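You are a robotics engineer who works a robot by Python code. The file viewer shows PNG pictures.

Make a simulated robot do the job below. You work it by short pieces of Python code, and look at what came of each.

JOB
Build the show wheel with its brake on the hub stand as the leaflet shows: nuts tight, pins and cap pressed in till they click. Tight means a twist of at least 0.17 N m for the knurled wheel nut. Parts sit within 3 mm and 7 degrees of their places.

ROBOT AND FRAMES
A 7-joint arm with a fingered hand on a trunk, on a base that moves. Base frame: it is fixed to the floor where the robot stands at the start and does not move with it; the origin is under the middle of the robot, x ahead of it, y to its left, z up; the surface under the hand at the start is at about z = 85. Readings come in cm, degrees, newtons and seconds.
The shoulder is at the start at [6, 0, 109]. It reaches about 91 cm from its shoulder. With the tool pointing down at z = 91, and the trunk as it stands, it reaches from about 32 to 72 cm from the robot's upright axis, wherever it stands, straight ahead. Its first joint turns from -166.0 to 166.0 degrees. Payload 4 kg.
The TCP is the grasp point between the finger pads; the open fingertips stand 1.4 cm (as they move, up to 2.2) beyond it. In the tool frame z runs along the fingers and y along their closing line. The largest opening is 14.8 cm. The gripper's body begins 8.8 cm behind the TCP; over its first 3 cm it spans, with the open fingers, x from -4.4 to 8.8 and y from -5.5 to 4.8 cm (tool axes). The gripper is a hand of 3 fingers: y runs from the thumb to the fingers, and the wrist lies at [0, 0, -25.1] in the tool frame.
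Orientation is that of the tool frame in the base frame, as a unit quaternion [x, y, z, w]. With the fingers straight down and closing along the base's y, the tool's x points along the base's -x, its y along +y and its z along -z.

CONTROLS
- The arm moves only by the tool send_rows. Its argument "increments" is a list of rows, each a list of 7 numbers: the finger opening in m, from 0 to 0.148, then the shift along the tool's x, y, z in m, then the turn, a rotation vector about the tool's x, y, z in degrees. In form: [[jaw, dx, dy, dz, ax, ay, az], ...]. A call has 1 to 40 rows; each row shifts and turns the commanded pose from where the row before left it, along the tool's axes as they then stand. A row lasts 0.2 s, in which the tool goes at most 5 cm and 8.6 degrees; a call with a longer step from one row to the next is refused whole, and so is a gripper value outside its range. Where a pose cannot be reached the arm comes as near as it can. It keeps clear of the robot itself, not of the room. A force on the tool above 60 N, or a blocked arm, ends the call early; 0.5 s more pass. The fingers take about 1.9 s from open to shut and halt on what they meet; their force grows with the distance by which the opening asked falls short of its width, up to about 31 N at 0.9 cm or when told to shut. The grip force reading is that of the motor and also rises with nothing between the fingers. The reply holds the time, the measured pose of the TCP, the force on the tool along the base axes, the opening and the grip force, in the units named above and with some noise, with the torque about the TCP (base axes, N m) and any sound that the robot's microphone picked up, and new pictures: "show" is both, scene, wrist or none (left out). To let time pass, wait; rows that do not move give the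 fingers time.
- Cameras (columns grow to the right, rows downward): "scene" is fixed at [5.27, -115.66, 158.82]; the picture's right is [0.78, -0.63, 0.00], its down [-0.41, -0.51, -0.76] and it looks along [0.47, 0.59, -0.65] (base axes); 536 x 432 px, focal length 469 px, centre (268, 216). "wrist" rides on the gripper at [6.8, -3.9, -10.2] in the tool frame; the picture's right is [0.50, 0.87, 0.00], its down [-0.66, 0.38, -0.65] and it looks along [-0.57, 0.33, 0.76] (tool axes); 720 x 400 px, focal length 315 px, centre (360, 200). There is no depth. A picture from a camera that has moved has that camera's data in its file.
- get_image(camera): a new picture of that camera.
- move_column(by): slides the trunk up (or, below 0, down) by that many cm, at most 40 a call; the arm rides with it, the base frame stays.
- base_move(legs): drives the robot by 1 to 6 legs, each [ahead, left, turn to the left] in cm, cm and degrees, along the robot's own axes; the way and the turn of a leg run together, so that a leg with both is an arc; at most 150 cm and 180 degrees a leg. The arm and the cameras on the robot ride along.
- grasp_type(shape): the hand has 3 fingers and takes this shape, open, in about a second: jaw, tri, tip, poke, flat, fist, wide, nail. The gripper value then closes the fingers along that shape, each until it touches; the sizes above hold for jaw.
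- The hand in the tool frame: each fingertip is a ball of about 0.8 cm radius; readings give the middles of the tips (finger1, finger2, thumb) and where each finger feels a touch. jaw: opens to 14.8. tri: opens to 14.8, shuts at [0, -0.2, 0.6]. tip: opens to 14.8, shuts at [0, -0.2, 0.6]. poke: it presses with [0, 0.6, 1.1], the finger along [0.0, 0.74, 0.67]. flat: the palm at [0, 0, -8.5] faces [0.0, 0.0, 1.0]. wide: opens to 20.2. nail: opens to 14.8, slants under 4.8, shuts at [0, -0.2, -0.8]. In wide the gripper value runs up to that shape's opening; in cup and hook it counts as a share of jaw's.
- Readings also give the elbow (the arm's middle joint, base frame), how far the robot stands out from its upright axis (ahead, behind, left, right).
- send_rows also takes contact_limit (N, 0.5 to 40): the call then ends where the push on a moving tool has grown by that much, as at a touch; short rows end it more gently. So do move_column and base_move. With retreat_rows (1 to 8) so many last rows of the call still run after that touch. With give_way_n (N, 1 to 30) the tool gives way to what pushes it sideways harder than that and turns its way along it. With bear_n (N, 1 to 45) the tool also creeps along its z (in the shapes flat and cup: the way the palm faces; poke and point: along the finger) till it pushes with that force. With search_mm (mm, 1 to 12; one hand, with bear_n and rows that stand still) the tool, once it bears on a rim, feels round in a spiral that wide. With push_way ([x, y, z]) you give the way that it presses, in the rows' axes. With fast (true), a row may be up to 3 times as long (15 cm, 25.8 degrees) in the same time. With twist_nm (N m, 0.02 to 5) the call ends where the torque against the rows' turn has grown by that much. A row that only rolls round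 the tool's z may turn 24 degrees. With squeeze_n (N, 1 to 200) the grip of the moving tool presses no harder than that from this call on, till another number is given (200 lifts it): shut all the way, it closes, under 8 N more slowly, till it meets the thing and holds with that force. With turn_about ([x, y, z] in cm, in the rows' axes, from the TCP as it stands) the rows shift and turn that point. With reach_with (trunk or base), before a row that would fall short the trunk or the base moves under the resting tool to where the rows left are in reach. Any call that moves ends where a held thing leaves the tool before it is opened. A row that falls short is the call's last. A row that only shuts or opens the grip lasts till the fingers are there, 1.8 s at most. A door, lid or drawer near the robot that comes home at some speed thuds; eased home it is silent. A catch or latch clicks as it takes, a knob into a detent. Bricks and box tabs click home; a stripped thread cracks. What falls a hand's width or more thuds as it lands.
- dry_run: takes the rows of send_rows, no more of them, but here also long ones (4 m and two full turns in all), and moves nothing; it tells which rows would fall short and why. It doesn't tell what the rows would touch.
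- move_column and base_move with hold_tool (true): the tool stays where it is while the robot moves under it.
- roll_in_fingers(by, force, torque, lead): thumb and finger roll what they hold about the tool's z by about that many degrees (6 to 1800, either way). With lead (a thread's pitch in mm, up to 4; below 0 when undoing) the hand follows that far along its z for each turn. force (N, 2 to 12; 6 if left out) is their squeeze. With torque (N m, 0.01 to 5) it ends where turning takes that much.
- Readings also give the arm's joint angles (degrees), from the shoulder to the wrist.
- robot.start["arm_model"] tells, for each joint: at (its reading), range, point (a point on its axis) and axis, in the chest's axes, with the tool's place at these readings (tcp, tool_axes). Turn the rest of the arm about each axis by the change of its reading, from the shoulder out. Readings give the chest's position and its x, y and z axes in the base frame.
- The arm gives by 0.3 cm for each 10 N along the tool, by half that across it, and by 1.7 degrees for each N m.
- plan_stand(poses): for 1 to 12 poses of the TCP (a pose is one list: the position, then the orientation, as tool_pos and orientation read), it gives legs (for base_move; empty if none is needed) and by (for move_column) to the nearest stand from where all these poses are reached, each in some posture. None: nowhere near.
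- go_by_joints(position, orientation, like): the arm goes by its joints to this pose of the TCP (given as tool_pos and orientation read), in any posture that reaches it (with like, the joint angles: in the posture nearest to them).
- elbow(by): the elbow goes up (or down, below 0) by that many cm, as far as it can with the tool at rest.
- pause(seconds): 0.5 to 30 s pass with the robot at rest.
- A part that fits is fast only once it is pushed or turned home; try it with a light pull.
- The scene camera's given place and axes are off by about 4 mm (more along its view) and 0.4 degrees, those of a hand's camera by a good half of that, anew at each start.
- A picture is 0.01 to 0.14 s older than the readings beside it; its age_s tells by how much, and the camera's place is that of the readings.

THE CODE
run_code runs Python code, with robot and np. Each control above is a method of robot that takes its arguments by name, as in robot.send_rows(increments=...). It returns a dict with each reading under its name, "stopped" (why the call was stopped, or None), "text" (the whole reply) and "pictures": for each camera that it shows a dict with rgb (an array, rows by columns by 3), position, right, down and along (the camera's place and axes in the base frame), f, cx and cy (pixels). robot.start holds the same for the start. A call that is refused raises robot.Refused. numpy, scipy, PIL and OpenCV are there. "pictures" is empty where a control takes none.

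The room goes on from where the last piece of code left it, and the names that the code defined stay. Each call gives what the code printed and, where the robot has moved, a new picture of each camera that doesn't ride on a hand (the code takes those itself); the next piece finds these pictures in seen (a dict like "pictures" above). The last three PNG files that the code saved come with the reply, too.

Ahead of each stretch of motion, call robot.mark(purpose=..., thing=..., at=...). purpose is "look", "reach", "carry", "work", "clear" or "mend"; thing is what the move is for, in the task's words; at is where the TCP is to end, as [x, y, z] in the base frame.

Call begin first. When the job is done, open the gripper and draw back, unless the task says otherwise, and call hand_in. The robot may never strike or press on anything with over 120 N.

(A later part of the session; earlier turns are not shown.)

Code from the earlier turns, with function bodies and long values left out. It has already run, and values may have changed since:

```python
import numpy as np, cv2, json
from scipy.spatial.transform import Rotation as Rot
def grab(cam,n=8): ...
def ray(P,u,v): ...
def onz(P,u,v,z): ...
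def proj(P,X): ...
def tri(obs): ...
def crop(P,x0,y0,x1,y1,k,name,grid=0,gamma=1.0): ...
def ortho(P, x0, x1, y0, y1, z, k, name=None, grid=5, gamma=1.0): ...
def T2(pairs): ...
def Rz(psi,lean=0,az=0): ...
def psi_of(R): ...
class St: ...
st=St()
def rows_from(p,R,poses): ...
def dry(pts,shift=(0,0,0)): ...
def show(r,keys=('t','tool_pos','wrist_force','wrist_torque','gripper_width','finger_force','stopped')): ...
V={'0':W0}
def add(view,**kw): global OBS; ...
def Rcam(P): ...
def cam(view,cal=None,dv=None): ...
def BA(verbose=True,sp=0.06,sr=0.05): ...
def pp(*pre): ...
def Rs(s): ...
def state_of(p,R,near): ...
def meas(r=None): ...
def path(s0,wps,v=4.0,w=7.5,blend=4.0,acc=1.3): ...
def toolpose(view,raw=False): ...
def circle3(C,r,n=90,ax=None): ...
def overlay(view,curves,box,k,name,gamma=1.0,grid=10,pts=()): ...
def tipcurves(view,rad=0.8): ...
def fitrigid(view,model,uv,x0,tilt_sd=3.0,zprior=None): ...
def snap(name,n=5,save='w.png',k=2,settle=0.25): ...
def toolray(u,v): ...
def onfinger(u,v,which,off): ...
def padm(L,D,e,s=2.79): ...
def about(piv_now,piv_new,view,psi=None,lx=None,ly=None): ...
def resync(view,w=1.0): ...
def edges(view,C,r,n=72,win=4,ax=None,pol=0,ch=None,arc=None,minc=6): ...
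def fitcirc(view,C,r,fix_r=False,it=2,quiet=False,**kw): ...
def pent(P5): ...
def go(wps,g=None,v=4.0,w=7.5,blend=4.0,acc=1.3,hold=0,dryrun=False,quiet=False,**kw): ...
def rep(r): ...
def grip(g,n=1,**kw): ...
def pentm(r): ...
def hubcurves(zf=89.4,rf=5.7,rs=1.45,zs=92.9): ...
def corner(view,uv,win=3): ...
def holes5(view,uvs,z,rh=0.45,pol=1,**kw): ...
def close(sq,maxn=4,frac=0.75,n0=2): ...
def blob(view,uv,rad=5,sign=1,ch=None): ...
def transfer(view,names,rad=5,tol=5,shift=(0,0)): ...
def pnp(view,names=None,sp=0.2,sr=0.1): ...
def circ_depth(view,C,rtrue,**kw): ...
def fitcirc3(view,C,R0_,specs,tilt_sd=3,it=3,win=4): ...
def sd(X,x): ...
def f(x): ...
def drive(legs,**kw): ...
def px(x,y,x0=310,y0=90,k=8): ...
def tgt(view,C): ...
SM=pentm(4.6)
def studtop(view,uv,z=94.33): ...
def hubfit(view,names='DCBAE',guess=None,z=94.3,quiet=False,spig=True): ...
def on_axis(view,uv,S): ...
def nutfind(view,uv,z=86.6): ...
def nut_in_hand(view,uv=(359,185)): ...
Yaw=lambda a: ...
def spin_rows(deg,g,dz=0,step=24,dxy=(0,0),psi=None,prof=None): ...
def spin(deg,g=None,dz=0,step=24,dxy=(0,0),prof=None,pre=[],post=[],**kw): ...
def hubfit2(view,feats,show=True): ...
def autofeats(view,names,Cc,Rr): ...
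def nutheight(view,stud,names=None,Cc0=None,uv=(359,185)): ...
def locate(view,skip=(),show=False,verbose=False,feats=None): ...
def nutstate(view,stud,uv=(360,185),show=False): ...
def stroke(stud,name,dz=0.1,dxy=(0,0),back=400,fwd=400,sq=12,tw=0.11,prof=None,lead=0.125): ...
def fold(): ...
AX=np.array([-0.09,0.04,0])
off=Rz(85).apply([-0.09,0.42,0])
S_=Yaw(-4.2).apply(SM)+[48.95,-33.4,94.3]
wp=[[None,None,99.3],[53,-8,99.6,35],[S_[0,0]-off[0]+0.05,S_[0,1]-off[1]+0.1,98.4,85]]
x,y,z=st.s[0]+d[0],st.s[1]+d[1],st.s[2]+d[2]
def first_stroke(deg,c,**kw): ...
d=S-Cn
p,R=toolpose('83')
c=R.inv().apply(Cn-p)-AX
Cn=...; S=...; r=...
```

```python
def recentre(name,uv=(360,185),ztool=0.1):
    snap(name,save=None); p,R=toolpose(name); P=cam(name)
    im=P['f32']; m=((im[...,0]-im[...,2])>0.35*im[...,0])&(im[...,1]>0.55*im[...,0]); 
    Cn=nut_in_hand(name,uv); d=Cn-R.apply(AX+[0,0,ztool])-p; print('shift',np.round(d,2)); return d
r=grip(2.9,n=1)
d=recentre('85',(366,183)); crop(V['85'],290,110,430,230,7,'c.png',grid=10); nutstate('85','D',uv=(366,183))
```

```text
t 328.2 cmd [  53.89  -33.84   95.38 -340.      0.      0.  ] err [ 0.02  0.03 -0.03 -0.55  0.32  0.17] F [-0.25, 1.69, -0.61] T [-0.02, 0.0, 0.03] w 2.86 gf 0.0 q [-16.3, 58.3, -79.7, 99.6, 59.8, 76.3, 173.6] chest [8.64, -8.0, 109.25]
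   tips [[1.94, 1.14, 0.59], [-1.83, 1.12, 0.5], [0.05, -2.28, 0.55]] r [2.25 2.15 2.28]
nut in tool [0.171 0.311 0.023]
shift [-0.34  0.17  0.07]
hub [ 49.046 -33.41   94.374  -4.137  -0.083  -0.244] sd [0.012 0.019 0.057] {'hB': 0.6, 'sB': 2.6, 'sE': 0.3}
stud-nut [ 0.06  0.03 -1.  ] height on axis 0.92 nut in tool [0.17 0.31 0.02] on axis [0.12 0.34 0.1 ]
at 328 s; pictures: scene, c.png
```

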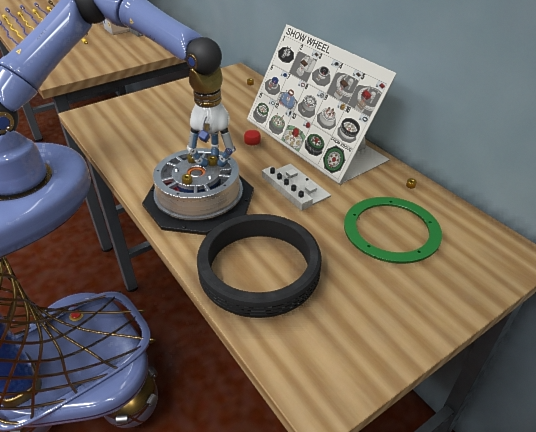

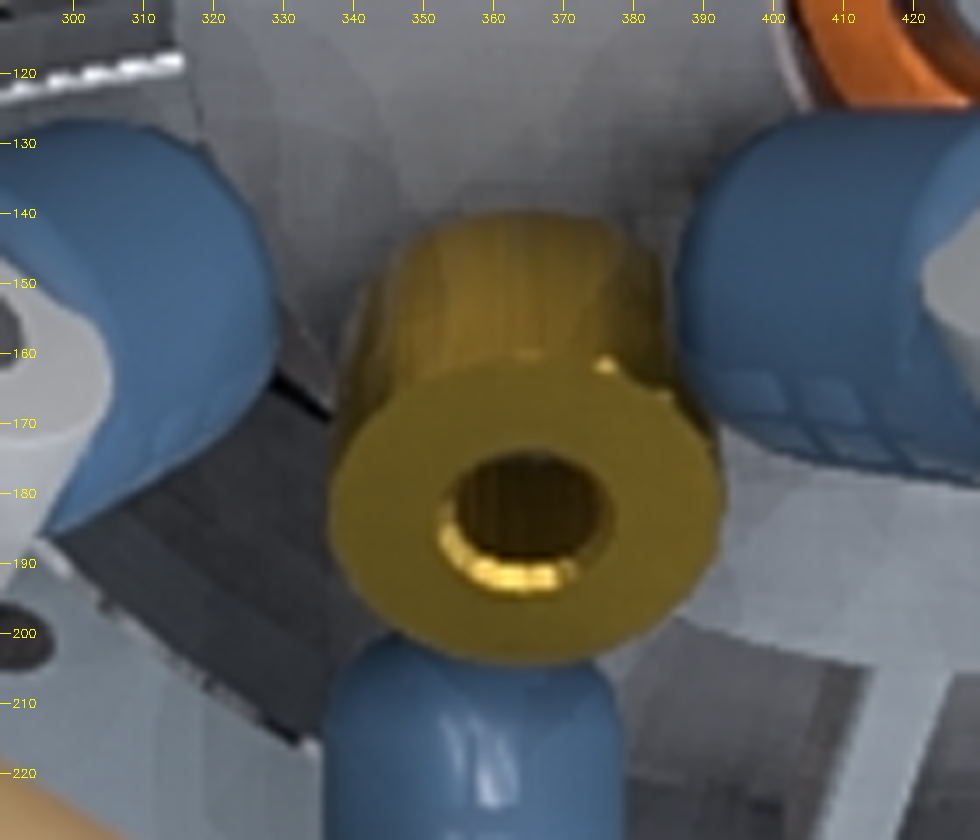

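```python
r=spin(-410,g=2.9,dz=0.0,dxy=(-0.3,0.18),post=[0],squeeze_n=11)
snap('86',save=None); nut_in_hand('86')
r=spin(405,g=0,dz=0.14,twist_nm=0.11)
snap('87'); S,Cn,X=nutstate('87','D')
```

```text
t 333.4 turned -410 psi 70 pos [53.34, -33.95, 95.6] F [-0.5, 0.0, -1.2] T [-0.01, -0.01, 0.03] w 2.12 gf 8.8 tips r [1.34 2.21 2.  ] q [65.3, 33.6, 42.7, 100.2, -26.9, 56.6, -172.5]  ["joints allow a turn about the tool's z of: [360.0, -20.0]"]
nut in tool [-0.547 -0.039  0.317]
t 337.6 turned 405 psi -335 pos [53.09, -33.63, 95.37] F [-7.6, 3.7, 2.3] T [0.03, 0.07, 0.01] w 2.05 gf 11.0 tips r [1.19 1.99 1.61] q [-14.0, 50.3, -71.6, 100.6, 51.2, 69.4, 172.1]  ["joints allow a turn about the tool's z of: [10.0, -360.0]"]
hub [ 48.894 -33.341  94.188  -4.892   0.112  -0.421] sd [0.03  0.039 0.05 ] {'hC': 0.2, 'hB': 0.5, 'sB': 0.7}
stud-nut [ 0.74  0.05 -1.04] height on axis 0.47 nut in tool [0.21 0.17 0.  ] on axis [-0.17  0.4   0.58]
at 338 s; pictures: scene, w.png
```

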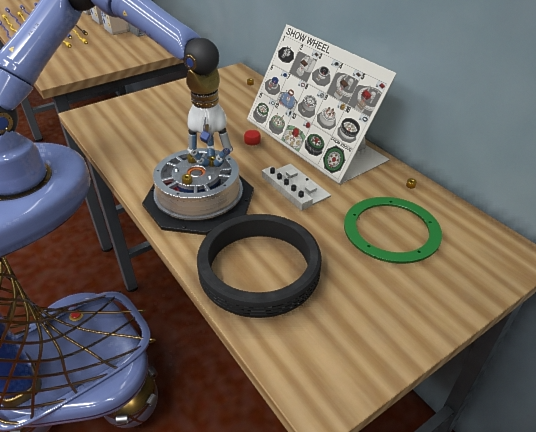

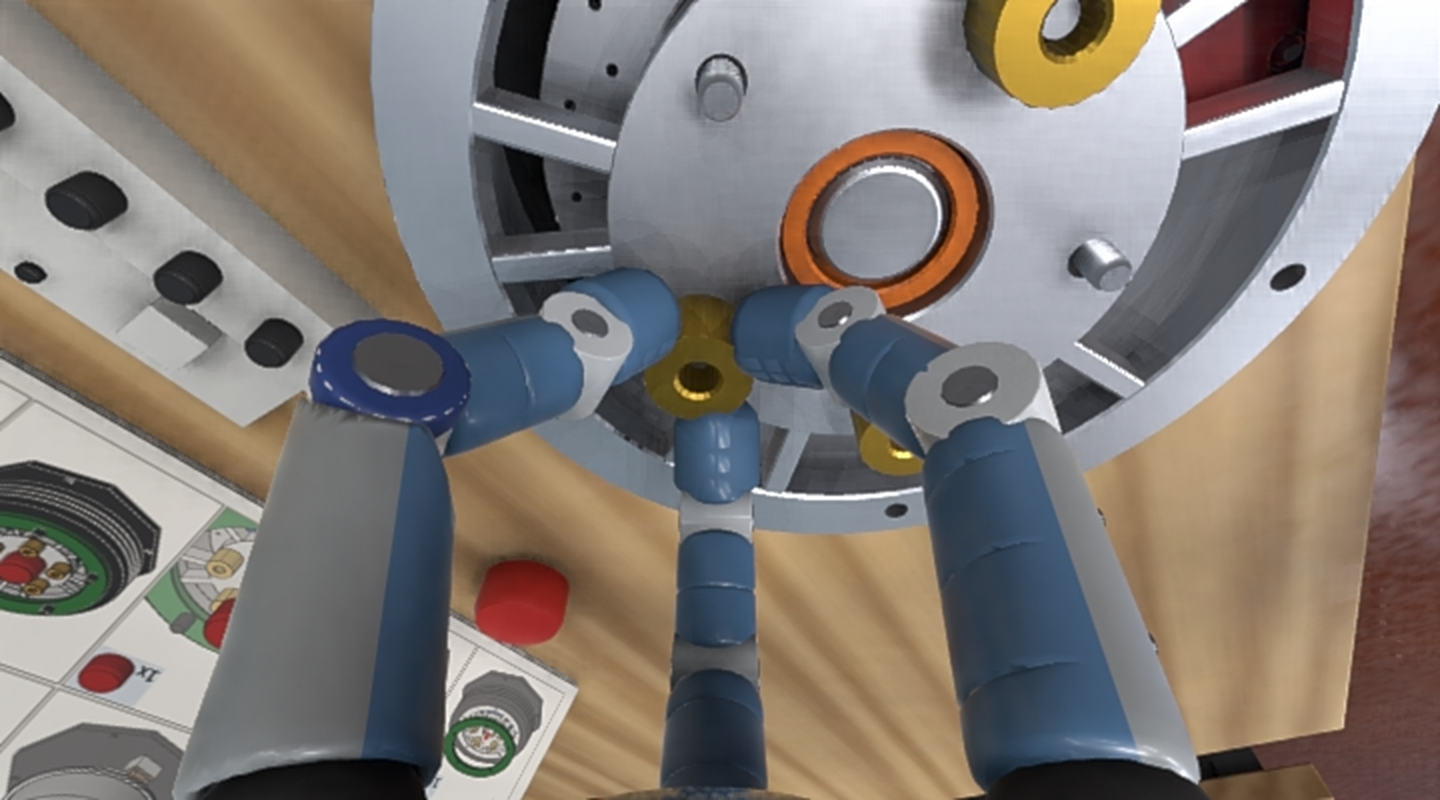

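```python
def nutpx(view):
    """rough centre of the nut's top face between the fingers: its dark hole"""
    P=cam(view); im=P['f32']; best=None
    sub=im[160:212,335:385]; g=cv2.GaussianBlur(sub.astype(np.float32),(0,0),4)
    yel=cv2.GaussianBlur(((im[...,0]+im[...,1])/2-im[...,2]>0.3*im[...,0]+5).astype(np.float32),(0,0),0.1)
    # ring template: top face ellipse 28 x 21.5 px
    yy,xx=np.mgrid[-30:31,-36:37]; e=np.hypot(xx/28,yy/21.5); K=((e<1)&(e>0.45)).astype(np.float32)-1.5*((e>1.05)&(e<1.3)&(yy>-3))
    sc=cv2.filter2D(yel,-1,K.astype(np.float32))[165:206,340:380]; j,i=np.unravel_index(sc.argmax(),sc.shape); return (340+i+.5,165+j+.5)
for v in ('76','84','85','86','87'): print(v,nutpx(v))
r=spin(-390,g=2.9,dz=0.15,dxy=(0.22,0.28),pre=[2.9])
snap('88',save=None); uv=nutpx('88'); S,Cn,X=nutstate('88','D',uv=uv); p,R=toolpose('88'); d=Cn-R.apply(AX+[0,0,0.08])-p; print('shift',d)
crop(V['88'],290,110,430,230,7,'c.png',grid=10)
```

```text
76 (np.float64(353.5), np.float64(191.5))
84 (np.float64(365.5), np.float64(181.5))
85 (np.float64(364.5), np.float64(182.5))
86 (np.float64(349.5), np.float64(185.5))
87 (np.float64(349.5), np.float64(187.5))
t 343.4 turned -390 psi 55 pos [53.73, -33.82, 95.19] F [0.7, 0.0, -0.3] T [0.0, 0.02, 0.03] w 2.75 gf 0.0 tips r [2.19 2.29 2.22] q [43.5, 28.5, 13.7, 99.9, -8.3, 52.8, -171.6]  ["joints allow a turn about the tool's z of: [360.0, -40.0]"]
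no features
hub [ 48.862 -33.434  94.353  -3.568   0.003  -0.07 ] sd [0.031 0.025 0.051] {'nA': 0.3, 'sE': 0.2}
stud-nut [ 0.01  0.02 -0.84] height on axis 0.81 nut in tool [-0.04  0.19  0.  ] on axis [-0.06  0.2   0.03]
shift [-0.149  0.043  0.08 ]
at 343 s; pictures: scene, c.png
```

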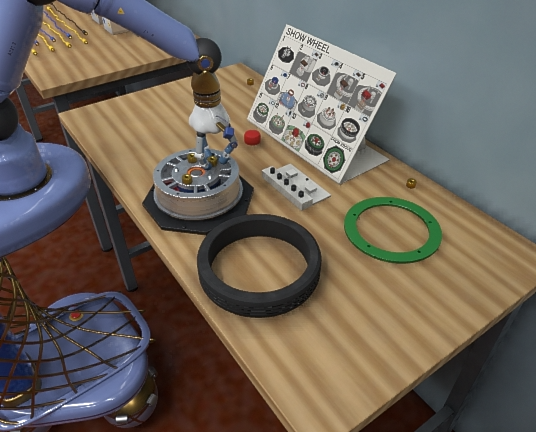

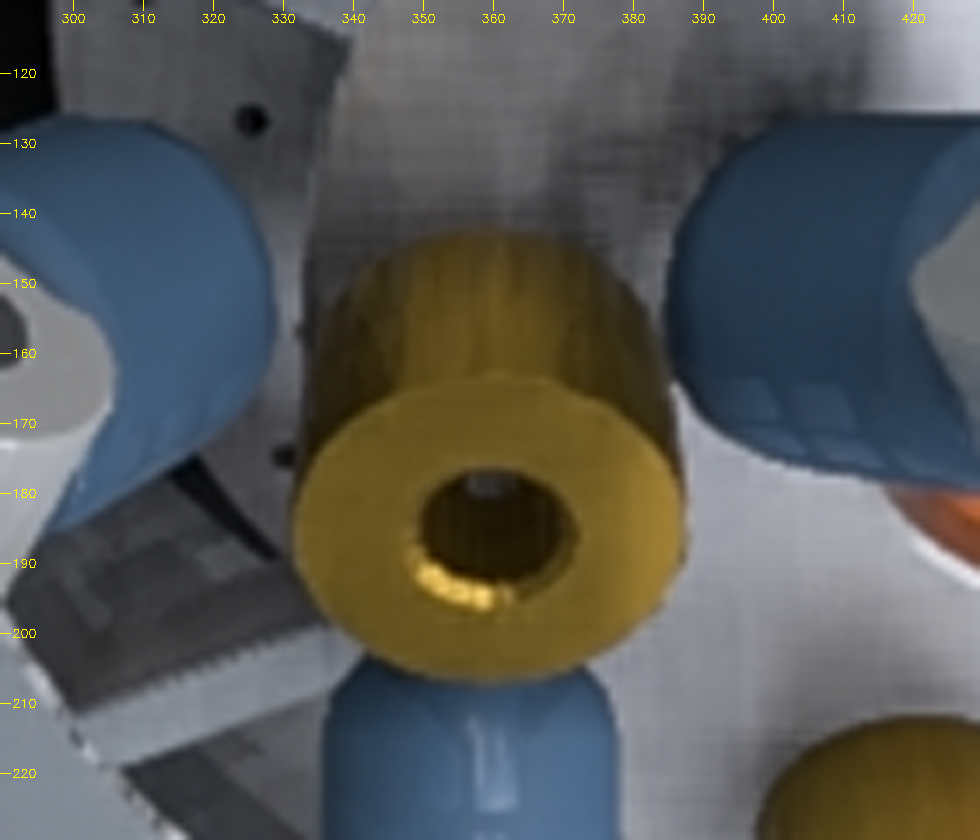

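```python
def close_shift(d,sq,n=2):
    t=Rs(st.s).inv().apply(d)/100
    rows=[[0,*t,0,0,0]]+[[0,0,0,0,0,0,0]]*(n-1)
    r=robot.send_rows(increments=rows,squeeze_n=sq); st.last=r; st.g=0; st.s[:3]+=d
    print('closed t',r['t'],r['tool_pos'],'F',r['wrist_force'],'T',r['wrist_torque'],'gf',r['finger_force'],'tips r',np.round([np.hypot(t[0],t[1]) for t in r['fingertips']],2)); return r
def unwind(deg,name,stud,dz=0,dxy=(0,0),ztool=0.08):
    r=spin(-deg,g=2.9,dz=dz,dxy=dxy,pre=[2.9])
    snap(name,save=None); uv=nutpx(name); p,R=toolpose(name); Cn=nut_in_hand(name,uv)
    try: nutstate(name,stud,uv=uv)
    except Exception as e: print('no hub fit')
    d=Cn-R.apply(AX+[0,0,ztool])-p; print('shift',d); return d
close_shift(np.array([-0.1,0.03,0.05]),11)
r=spin(385,g=0,dz=0.13,twist_nm=0.11)
snap('89',save=None); nut_in_hand('89',nutpx('89'))
d=unwind(385,'90','D'); crop(V['90'],290,110,430,230,7,'c.png',grid=10)
```

```text
closed t 344.3 [53.63, -33.49, 95.16] F [1.0, -1.7, 0.1] T [-0.03, 0.0, 0.0] gf 7.9 tips r [1.83 1.7  1.63]
t 348.4 turned 385 psi -330 pos [53.55, -33.71, 95.08] F [0.8, -2.0, -0.4] T [-0.02, 0.0, 0.05] w 1.91 gf 10.4 tips r [1.66 1.66 1.63] q [-12.9, 47.2, -67.5, 100.6, 47.7, 66.1, 170.4]  ["joints allow a turn about the tool's z of: [10.0, -360.0]"]
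nut in tool [-0.176  0.112  0.131]
t 353.5 turned -385 psi 55 pos [53.5, -33.71, 95.05] F [-0.2, 0.1, 0.6] T [-0.02, -0.01, 0.02] w 2.79 gf 0.1 tips r [2.2  2.24 2.34] q [47.1, 28.7, 18.2, 100.5, -11.1, 52.5, -169.5]  ["joints allow a turn about the tool's z of: [360.0, -40.0]"]
nut in tool [-0.142 -0.003  0.004]
no features
hub [ 48.97  -33.328  94.218  -3.801   0.007  -0.078] sd [0.028 0.024 0.05 ] {'nA': 0.2, 'sE': 0.2}
stud-nut [-0.    0.   -0.75] height on axis 0.74 nut in tool [-0.14 -0.    0.  ] on axis [-0.15 -0.    0.01]
shift [0.065 0.018 0.076]
at 353 s; pictures: scene, c.png
```

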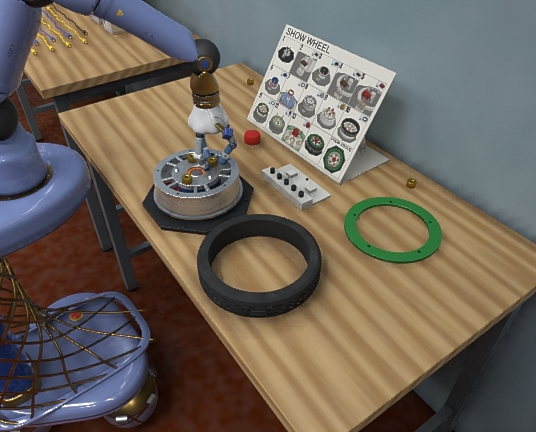

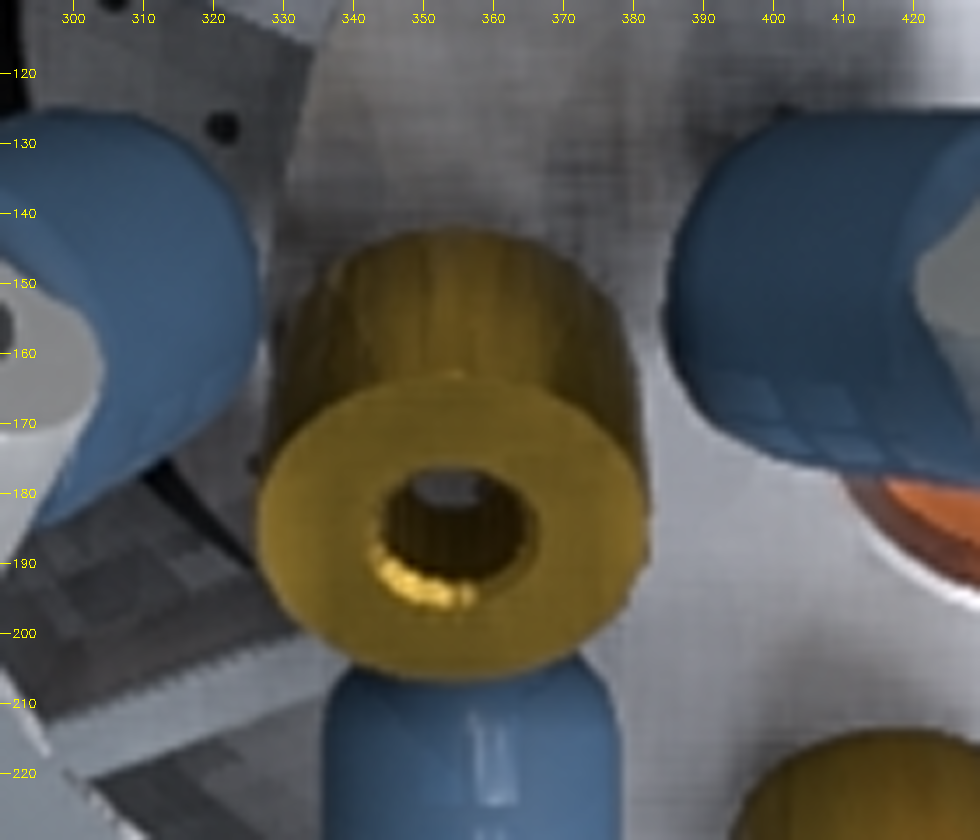

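```python
close_shift(np.array([0.03,0.0,0.05]),14)
r=spin(390,g=0,dz=0.11,prof=[12,24,24,24,24,24,24,24,20,16,14]+[10]*16,twist_nm=0.2)
print(r['text']); snap('91'); nut_in_hand('91',nutpx('91'))
```

```text
closed t 354.6 [53.56, -33.68, 95.1] F [0.0, 1.3, -0.4] T [0.03, 0.0, 0.0] gf 9.4 tips r [1.69 1.68 1.76]
t 360.0 turned 350 psi -295 pos [53.73, -33.44, 94.98] F [2.2, -1.4, 0.0] T [0.02, 0.02, 0.17] w 1.63 gf 13.9 tips r [1.74 1.39 1.53] q [-7.6, 40.4, -56.5, 100.5, 38.3, 60.7, 142.3] stopped in row 24: the torque grew by the amount asked; the commanded pose is now the measured one ["joints allow a turn about the tool's z of: [50.0, -360.0]"]
t: 360.0
tool_pos: [53.73, -33.44, 94.98]
orientation: [-0.536, 0.844, 0.0, -0.001]
wrist_force: [2.2, -1.4, 0.0]
wrist_torque: [0.02, 0.02, 0.17]
gripper_width: 1.63
finger_force: 13.9
shape: tip
fingertips: [[1.66, 0.52, 0.45], [-1.19, 0.71, 0.47], [0.02, -1.53, 0.46]]
touch: [[1.32, 0.39, 0.44], [-0.76, 0.49, 0.47], [0.14, -1.13, 0.49]]
joint angles: [-7.6, 40.4, -56.5, 100.5, 38.3, 60.7, 142.3]
elbow: [38.18, -8.1, 133.1]
joints allow a turn about the tool's z of: [50.0, -360.0]
trunk travel left (down, up): [-52.7, 6.3]
robot x, y, heading: [8.69, -8.58, -0.2]
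stands out: [51.1, 33.0, 32.3, 35.9]
chest position: [8.6, -8.17, 109.2]
chest axes: [[1.0, -0.0029, -0.0003], [0.0029, 1.0, 0.0001], [0.0003, -0.0001, 1.0]]
stopped in row 24: the torque grew by the amount asked; the commanded pose is now the measured one
nut in tool [0.199 0.056 0.086]
at 360 s; pictures: scene, w.png
```

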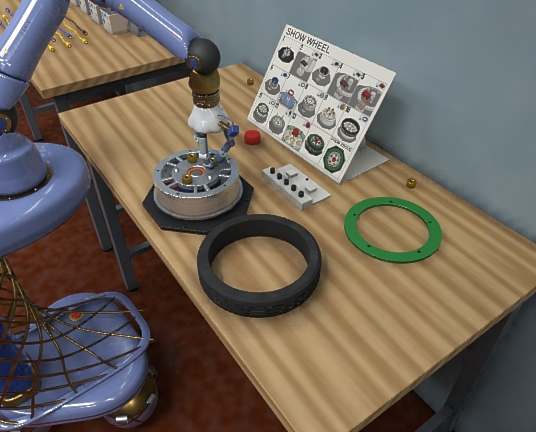

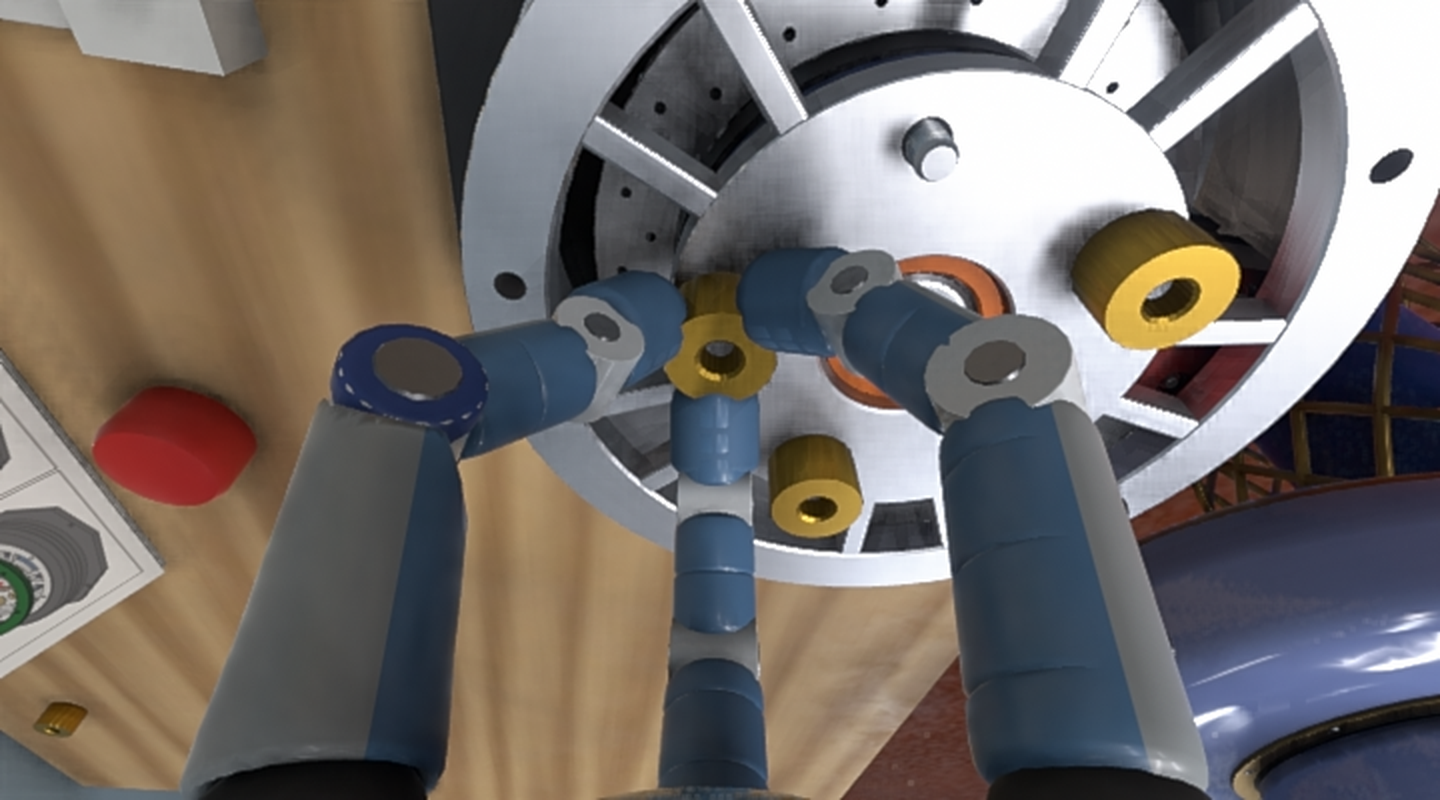

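```python
st.s[:3]=r['tool_pos']
r=spin(32,g=0,prof=[4]*8,twist_nm=0.07,squeeze_n=17)
print(r['text'])
```

```text
t 361.4 turned 14 psi -309 pos [53.71, -33.61, 94.97] F [-0.1, -2.3, 1.2] T [0.04, 0.02, 0.27] w 1.64 gf 16.4 tips r [1.56 1.44 1.37] q [-8.8, 42.1, -59.2, 100.3, 40.7, 61.9, 154.1] stopped in row 5: the torque grew by the amount asked; the commanded pose is now the measured one ["joints allow a turn about the tool's z of: [30.0, -360.0]"]
t: 361.4
tool_pos: [53.71, -33.61, 94.97]
orientation: [-0.433, 0.902, 0.0, 0.0]
wrist_force: [-0.1, -2.3, 1.2]
wrist_torque: [0.04, 0.02, 0.27]
gripper_width: 1.64
finger_force: 16.4
shape: tip
fingertips: [[1.49, 0.46, 0.52], [-1.13, 0.89, 0.48], [-0.03, -1.37, 0.5]]
touch: [[1.28, 0.4, 0.58], [-0.89, 0.6, 0.54], [0.02, -1.03, 0.45]]
joint angles: [-8.8, 42.1, -59.2, 100.3, 40.7, 61.9, 154.1]
elbow: [38.85, -7.57, 132.9]
joints allow a turn about the tool's z of: [30.0, -360.0]
trunk travel left (down, up): [-52.7, 6.3]
robot x, y, heading: [8.69, -8.56, -0.1]
stands out: [50.4, 33.0, 32.3, 36.2]
chest position: [8.58, -8.17, 109.2]
chest axes: [[1.0, -0.0024, -0.0001], [0.0024, 1.0, 0.0002], [0.0001, -0.0002, 1.0]]
stopped in row 5: the torque grew by the amount asked; the commanded pose is now the measured one
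at 361 s; pictures: scene
```

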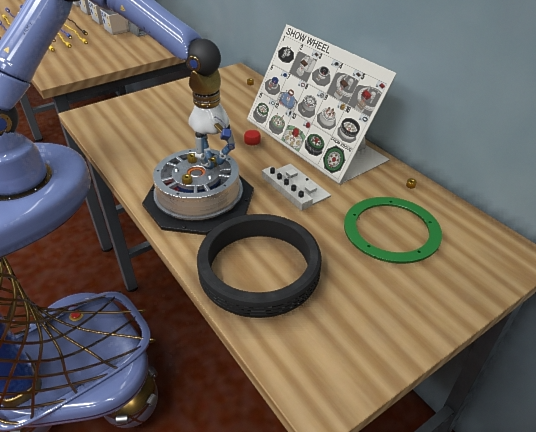

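```python
NUTS=set('CAD'); st.s[:3]=r['tool_pos']
def pose(x,y,z,psi,lx=0,ly=0): return [x,y,z,*Rs(np.array([x,y,z,psi,lx,ly])).as_quat()]
for nm,(x,y) in dict(B=(97.7,9.9),A=(94.1,-63.4)).items():
    for lean in (0,10,20):
        try: q=robot.plan_stand(poses=[pose(x,y,86.6,-30,lean),pose(x,y,92,-30,lean)]); print(nm,lean,q['text'])
        except Exception as e: print(nm,lean,e)
V['S10']=grab('scene',6); crop(V['S10'],0,100,200,432,4,'c.png',grid=20,gamma=0.7)
crop(V['73'],470,0,720,400,3,'d.png',grid=20,gamma=0.7)
crop(V['81'],380,150,720,400,3,'e.png',grid=20,gamma=0.7)
```

```text
B 0 legs: [[30.0, 0.0, 0.0], [0.0, 0.0, 15.0]]
by: -20.0
B 10 legs: [[30.0, 0.0, 0.0], [0.0, 0.0, 15.0]]
by: -20.0
B 20 legs: [[30.0, 0.0, 0.0], [0.0, 0.0, 15.0]]
by: -20.0
A 0 legs: [[30.0, -30.0, 0.0], [0.0, 0.0, 15.0]]
by: -20.0
A 10 legs: [[30.0, -30.0, 0.0], [0.0, 0.0, 15.0]]
by: -20.0
A 20 legs: [[22.5, -52.5, 0.0]]
by: -20.0
at 361 s; pictures: scene, c.png, d.png, e.png
```

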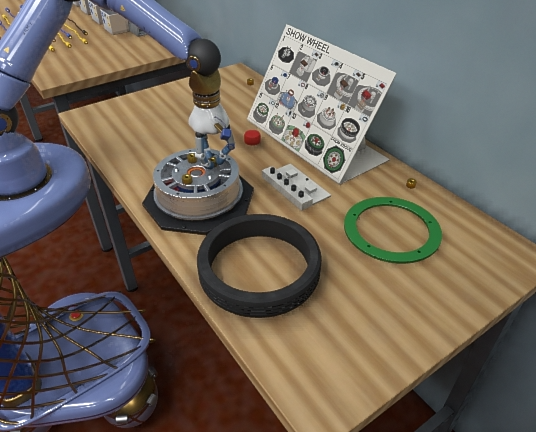

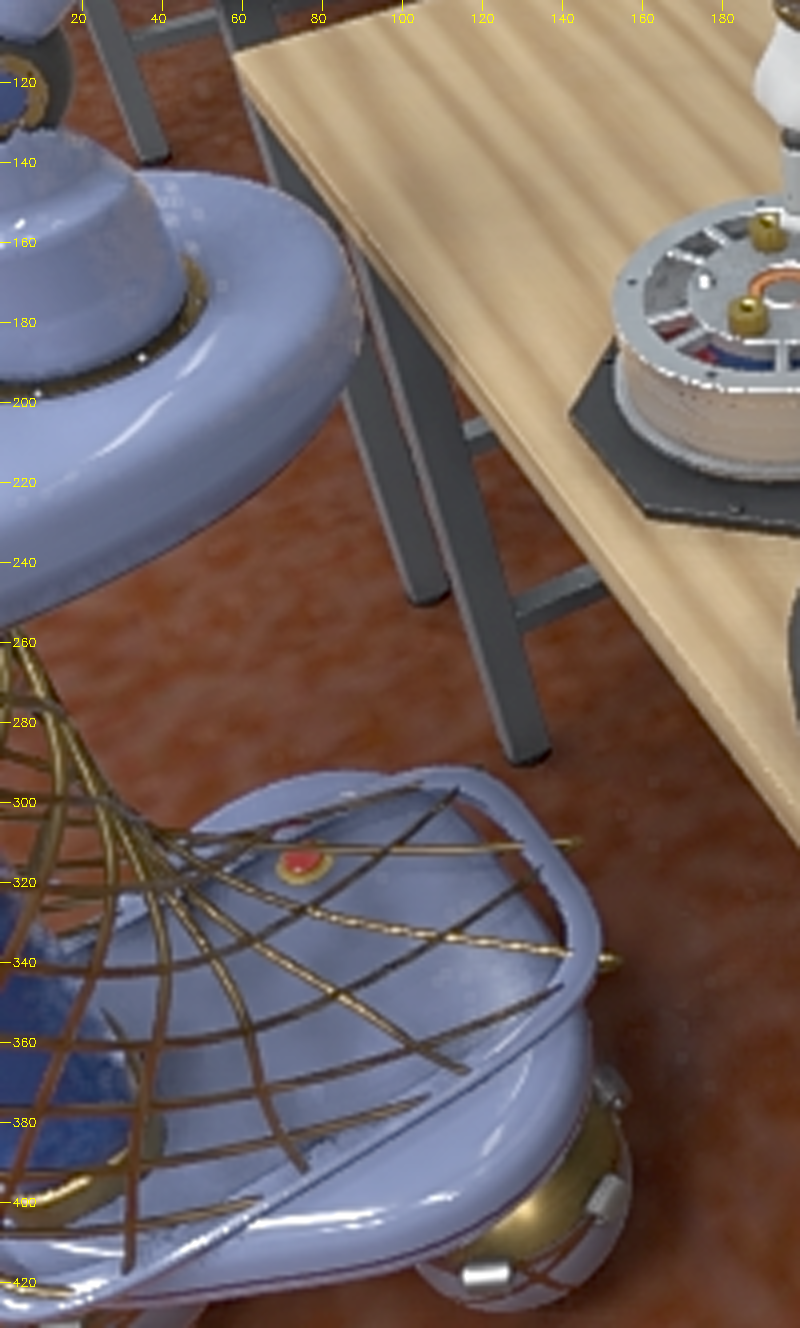

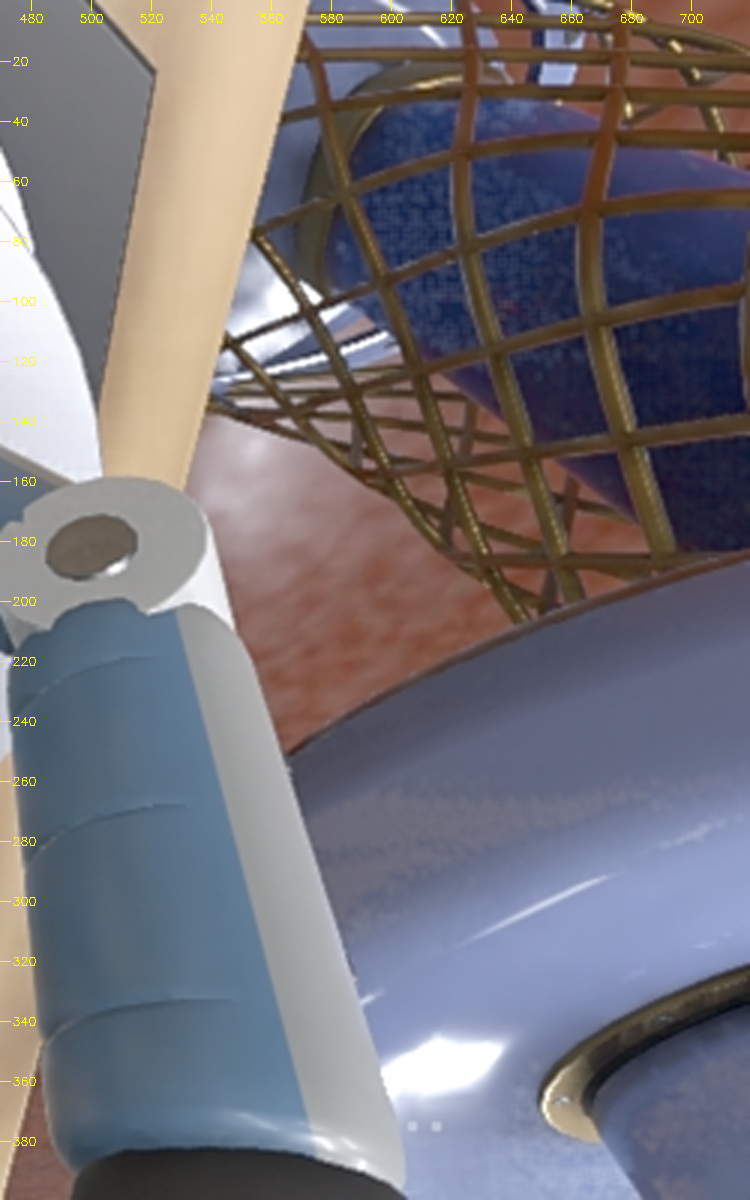

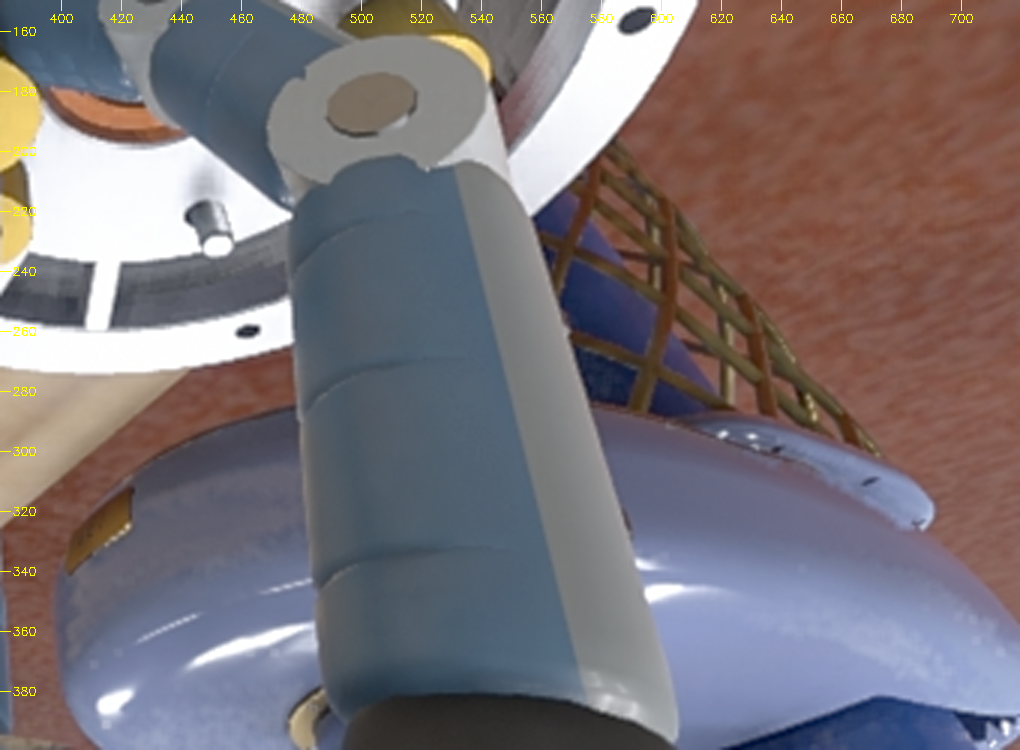

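```python
PS=cam('S10'); BX,BY=8.69,-8.5
def ony(P,u,v,y):
    d=ray(P,u,v); return P['position']+d*(y-P['position'][1])/d[1]
for uv in [(5,257),(12,268),(20,285),(30,300),(40,307),(0,315),(15,335),(38,370),(150,335),(90,182),(85,195),(70,212),(50,228),(25,243),(0,256)]:
    print(uv,[np.round(ony(PS,*uv,BY+dy)-[BX,BY,0],1).tolist() for dy in (0,-8,-15)])
P=cam('73'); print(P['position'],P['along'])
for uv in [(540,135),(575,150),(600,165),(620,188),(645,207),(620,125),(680,172),(600,30),(660,40),(720,55)]:
    print(uv,[np.round(ony(P,*uv,BY+dy)-[BX,BY,0],1).tolist() for dy in (8,0,-8)])
print([ (k,np.round(V[k]['position'],0).tolist(),np.round(V[k]['along'],2).tolist()) for k in V if V[k]['along'][0]<-0.2])
```

```text
(5, 257) [[-3.7, 0.0, 72.5], [-3.7, -8.0, 79.0], [-3.7, -15.0, 84.6]]
(12, 268) [[-3.5, 0.0, 68.3], [-3.5, -8.0, 75.0], [-3.5, -15.0, 80.9]]
(20, 285) [[-3.7, 0.0, 61.7], [-3.7, -8.0, 68.9], [-3.7, -15.0, 75.2]]
(30, 300) [[-3.2, 0.0, 55.0], [-3.2, -8.0, 62.7], [-3.3, -15.0, 69.5]]
(40, 307) [[-1.8, 0.0, 50.7], [-1.9, -8.0, 58.8], [-2.0, -15.0, 65.8]]
(0, 315) [[-11.3, -0.0, 54.8], [-10.7, -8.0, 62.6], [-10.2, -15.0, 69.3]]
(15, 335) [[-10.7, -0.0, 45.0], [-10.2, -8.0, 53.5], [-9.7, -15.0, 60.9]]
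(38, 370) [[-10.2, 0.0, 26.0], [-9.7, -8.0, 35.9], [-9.3, -15.0, 44.6]]
(150, 335) [[26.2, 0.0, 11.8], [24.0, -8.0, 22.8], [22.1, -15.0, 32.4]]
(90, 182) [[22.0, 0.0, 84.3], [20.1, -8.0, 89.9], [18.4, -15.0, 94.7]]
(85, 195) [[19.7, -0.0, 81.1], [18.0, -8.0, 86.9], [16.5, -15.0, 91.9]]
(70, 212) [[14.7, 0.0, 77.8], [13.3, -8.0, 83.8], [12.1, -15.0, 89.1]]
(50, 228) [[8.7, 0.0, 75.5], [7.8, -8.0, 81.7], [7.0, -15.0, 87.1]]
(25, 243) [[1.8, 0.0, 74.2], [1.4, -8.0, 80.5], [1.0, -15.0, 86.0]]
(0, 256) [[-4.6, -0.0, 73.5], [-4.5, -8.0, 79.8], [-4.5, -15.0, 85.4]]
[ 43.678 -43.582 105.074] [ 0.131  0.643 -0.755]
(540, 135) [[2.2, 8.0, 41.9], [8.3, 0.0, 53.6], [14.4, -8.0, 65.4]]
(575, 150) [[-1.5, 8.0, 49.4], [5.3, 0.0, 59.8], [12.1, -8.0, 70.1]]
(600, 165) [[-3.1, 8.0, 55.3], [4.0, 0.0, 64.6], [11.0, -8.0, 73.8]]
(620, 188) [[-2.7, 8.0, 62.2], [4.3, 0.0, 70.2], [11.3, -8.0, 78.1]]
(645, 207) [[-3.5, 8.0, 67.3], [3.7, 0.0, 74.4], [10.8, -8.0, 81.4]]
(620, 125) [[-13.6, 8.0, 43.3], [-4.5, 0.0, 54.8], [4.5, -8.0, 66.3]]
(680, 172) [[-13.3, 8.0, 60.5], [-4.4, 0.0, 68.8], [4.6, -8.0, 77.0]]
(600, 30) [[-40.6, 8.0, -14.7], [-26.6, 0.0, 7.6], [-12.5, -8.0, 29.8]]
(660, 40) [[-47.4, 8.0, 3.5], [-32.1, 0.0, 22.3], [-16.8, -8.0, 41.2]]
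(720, 55) [[-50.5, 8.0, 20.1], [-34.6, 0.0, 35.8], [-18.7, -8.0, 51.6]]
[('64', [53.0, -22.0, 105.0], [-0.22, -0.61, -0.76]), ('74', [53.0, -33.0, 105.0], [-0.62, -0.21, -0.76]), ('75', [53.0, -37.0, 105.0], [-0.64, 0.11, -0.76]), ('78', [50.0, -30.0, 105.0], [-0.4, -0.52, -0.76]), ('81', [57.0, -41.0, 108.0], [-0.28, 0.59, -0.76]), ('82', [57.0, -41.0, 107.0], [-0.28, 0.59, -0.76]), ('83', [57.0, -41.0, 106.0], [-0.28, 0.59, -0.76])]
at 361 s; pictures: none, as the robot has not moved
```

```python
print('leg foot',[np.round(onz(PS,*uv,0),1).tolist() for uv in [(126,288),(131,291),(138,287),(102,248),(112,247)]])
for z in (5,12,18,24):
    print('lobe z',z,[np.round(onz(PS,*uv,z)[:2]-[BX,BY],0).tolist() for uv in [(50,306),(65,296),(85,292),(115,292),(135,310),(150,335),(147,365),(157,390),(150,415),(130,428),(105,415)]])
for z in (88,90,93):
    print('platform z',z,[np.round(onz(PS,*uv,z)[:2]-[BX,BY],1).tolist() for uv in [(35,142),(55,143),(72,149),(84,161),(90,180),(85,195),(70,212),(50,228),(25,243),(0,256)]])
print('table far',[np.round(onz(PS,*uv,85.2),1).tolist() for uv in [(240,63),(262,77),(400,166),(470,215),(535,260),(59,113),(150,82)]])
crop(V['S10'],200,10,536,290,4,'c.png',grid=20,gamma=0.8)
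```

```text
leg foot [[40.7, 28.7, 0.0], [41.7, 25.7, 0.0], [45.1, 25.9, 0.0], [42.9, 58.9, 0.0], [46.9, 56.5, 0.0]]
lobe z 5 [[2.0, 43.0], [9.0, 45.0], [16.0, 41.0], [26.0, 34.0], [29.0, 20.0], [28.0, 5.0], [21.0, -6.0], [19.0, -17.0], [12.0, -24.0], [5.0, -23.0], [1.0, -14.0]]
lobe z 12 [[2.0, 36.0], [8.0, 38.0], [16.0, 35.0], [25.0, 27.0], [27.0, 14.0], [26.0, -0.0], [19.0, -11.0], [18.0, -21.0], [12.0, -27.0], [5.0, -27.0], [0.0, -18.0]]
lobe z 18 [[2.0, 31.0], [8.0, 32.0], [15.0, 29.0], [24.0, 22.0], [26.0, 9.0], [25.0, -5.0], [19.0, -15.0], [17.0, -25.0], [11.0, -31.0], [4.0, -30.0], [0.0, -22.0]]
lobe z 24 [[2.0, 25.0], [8.0, 26.0], [14.0, 23.0], [23.0, 16.0], [25.0, 4.0], [24.0, -9.0], [18.0, -19.0], [16.0, -28.0], [10.0, -34.0], [4.0, -34.0], [0.0, -26.0]]
platform z 88 [[16.2, 22.5], [20.4, 18.4], [22.9, 12.4], [23.2, 4.7], [21.0, -4.5], [17.6, -9.6], [12.4, -13.5], [6.8, -16.1], [0.9, -17.6], [-4.4, -18.3]]
platform z 90 [[15.6, 18.8], [19.7, 14.9], [22.2, 9.0], [22.5, 1.5], [20.4, -7.4], [17.0, -12.3], [11.9, -16.2], [6.5, -18.7], [0.8, -20.1], [-4.4, -20.8]]
platform z 93 [[14.8, 13.3], [18.7, 9.6], [21.1, 4.0], [21.3, -3.2], [19.3, -11.7], [16.1, -16.5], [11.3, -20.2], [6.1, -22.6], [0.6, -23.9], [-4.4, -24.6]]
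table far [[105.9, 27.2, 85.2], [104.8, 12.1, 85.2], [99.3, -55.8, 85.2], [96.1, -79.6, 85.2], [94.0, -96.9, 85.2], [37.4, 32.0, 85.2], [71.0, 34.0, 85.2]]
at 361 s; pictures: c.png
```

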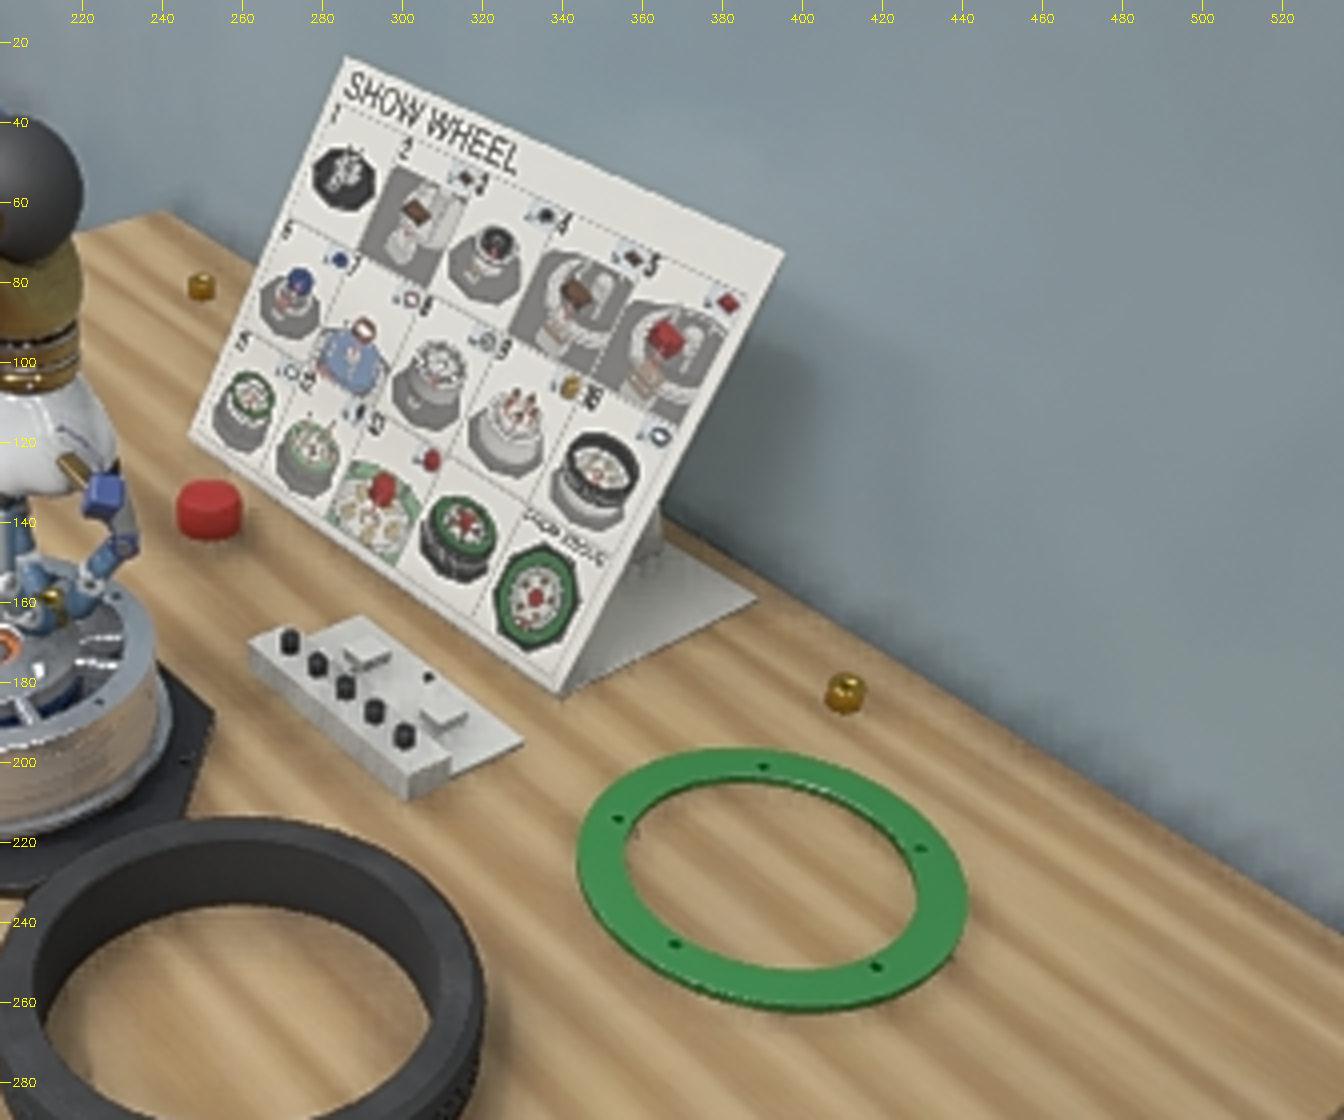

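```python
robot.mark(purpose='clear',thing='wheel nut 3',at=[53.7,-33.6,101])
grip(3.2,n=1)
r=robot.move_column(by=6.0); st.last=r; st.s[2]+=6; rep(r); print(r['trunk travel left (down, up)'])
fold(); print(st.s)
wp=[[63,-16,101.5,-20,0,0]]
try: 
    S,seg=path(st.s,wp,4,22); rows=rows_from(st.s[:3],Rs(st.s),[(s[:3],Rs(s),3.6) for s in S]); print(np.round(rows[5],3),len(rows))
except Exception as e: print(e)
```

```text
t 362.7 cmd [  53.71  -33.61   94.97 -308.71    0.      0.  ] err [ 0.    0.11  0.1  -0.36  0.1   0.05] F [0.43, -1.09, 0.41] T [0.01, -0.04, 0.0] w 3.24 gf 0.0 q [-8.9, 42.1, -59.3, 100.4, 40.8, 61.8, 154.4] chest [8.58, -8.14, 109.2]
   tips [[2.11, 1.2, 0.6], [-1.96, 1.16, 0.6], [-0.01, -2.32, 0.6]] r [2.43 2.28 2.32]
t 364.0 cmd [  53.71  -33.61  100.97 -308.71    0.      0.  ] err [-0.06  0.19  0.09 -0.36 -0.1  -0.05] F [0.2, -0.5, -0.4] T [0.02, 0.02, 0.01] w 3.27 gf 0.0 q [-9.1, 42.1, -59.4, 100.6, 40.9, 61.8, 154.3] chest [8.62, -8.05, 115.23]
[-58.7, 0.3]
[  53.65   -33.42   101.06  -309.073   -0.103   -0.049]
[  0.036  -0.005  -0.013  -0.      0.007   0.004 -20.797] 16
at 364 s; pictures: scene
```

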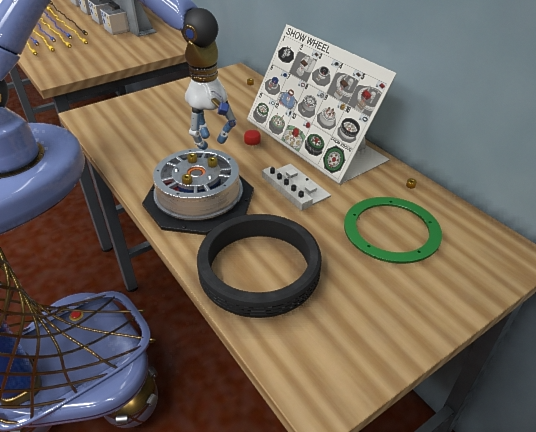

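```python
st.s[4:]=0
robot.mark(purpose='reach',thing='wheel nut 4',at=[97.7,9.9,86.7])
try: go([[63,-16,101,-10,0,0]],g=3.6,v=4,w=22)
except robot.Refused as e: print('refused',e)
else:
    r=drive([[11.0,-2.0,32]])
    snap('92')
```

```text
refused row 2 steps farther than a row can; nothing moved
at 364 s; pictures: scene
```

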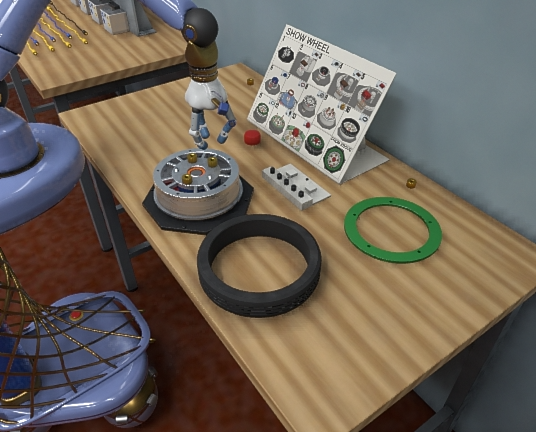

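```python
go([[63,-16,101,-10,0,0]],g=3.6,v=4,w=19,fast=True)
r=drive([[11.0,-2.0,32]])
snap('92')
```

```text
t 368.0 cmd [ 63. -16. 101. -10.   0.   0.] err [ 0.08  0.01  0.11  0.48 -0.02 -0.23] F [-0.4, -0.1, -1.0] T [0.0, -0.05, 0.02] w 3.64 gf 0.0 q [16.9, 31.7, 10.9, 94.2, -7.2, 54.7, -84.0] chest [8.63, -8.05, 115.23]
t 370.2 cmd [ 69.51  15.34 101.16  22.54   0.     0.  ] err [ 0.03  0.01 -0.02  0.06  0.16 -0.2 ] F [0.0, 0.2, -0.7] T [-0.03, 0.01, -0.01] w 3.64 gf 0.1 q [16.9, 31.7, 10.8, 94.3, -7.1, 54.7, -83.9] chest [19.36, -7.0, 115.09]
[19.37, -7.02, 32.3] [61.0, 32.7, 31.1, 29.9]
at 370 s; pictures: scene, w.png
```

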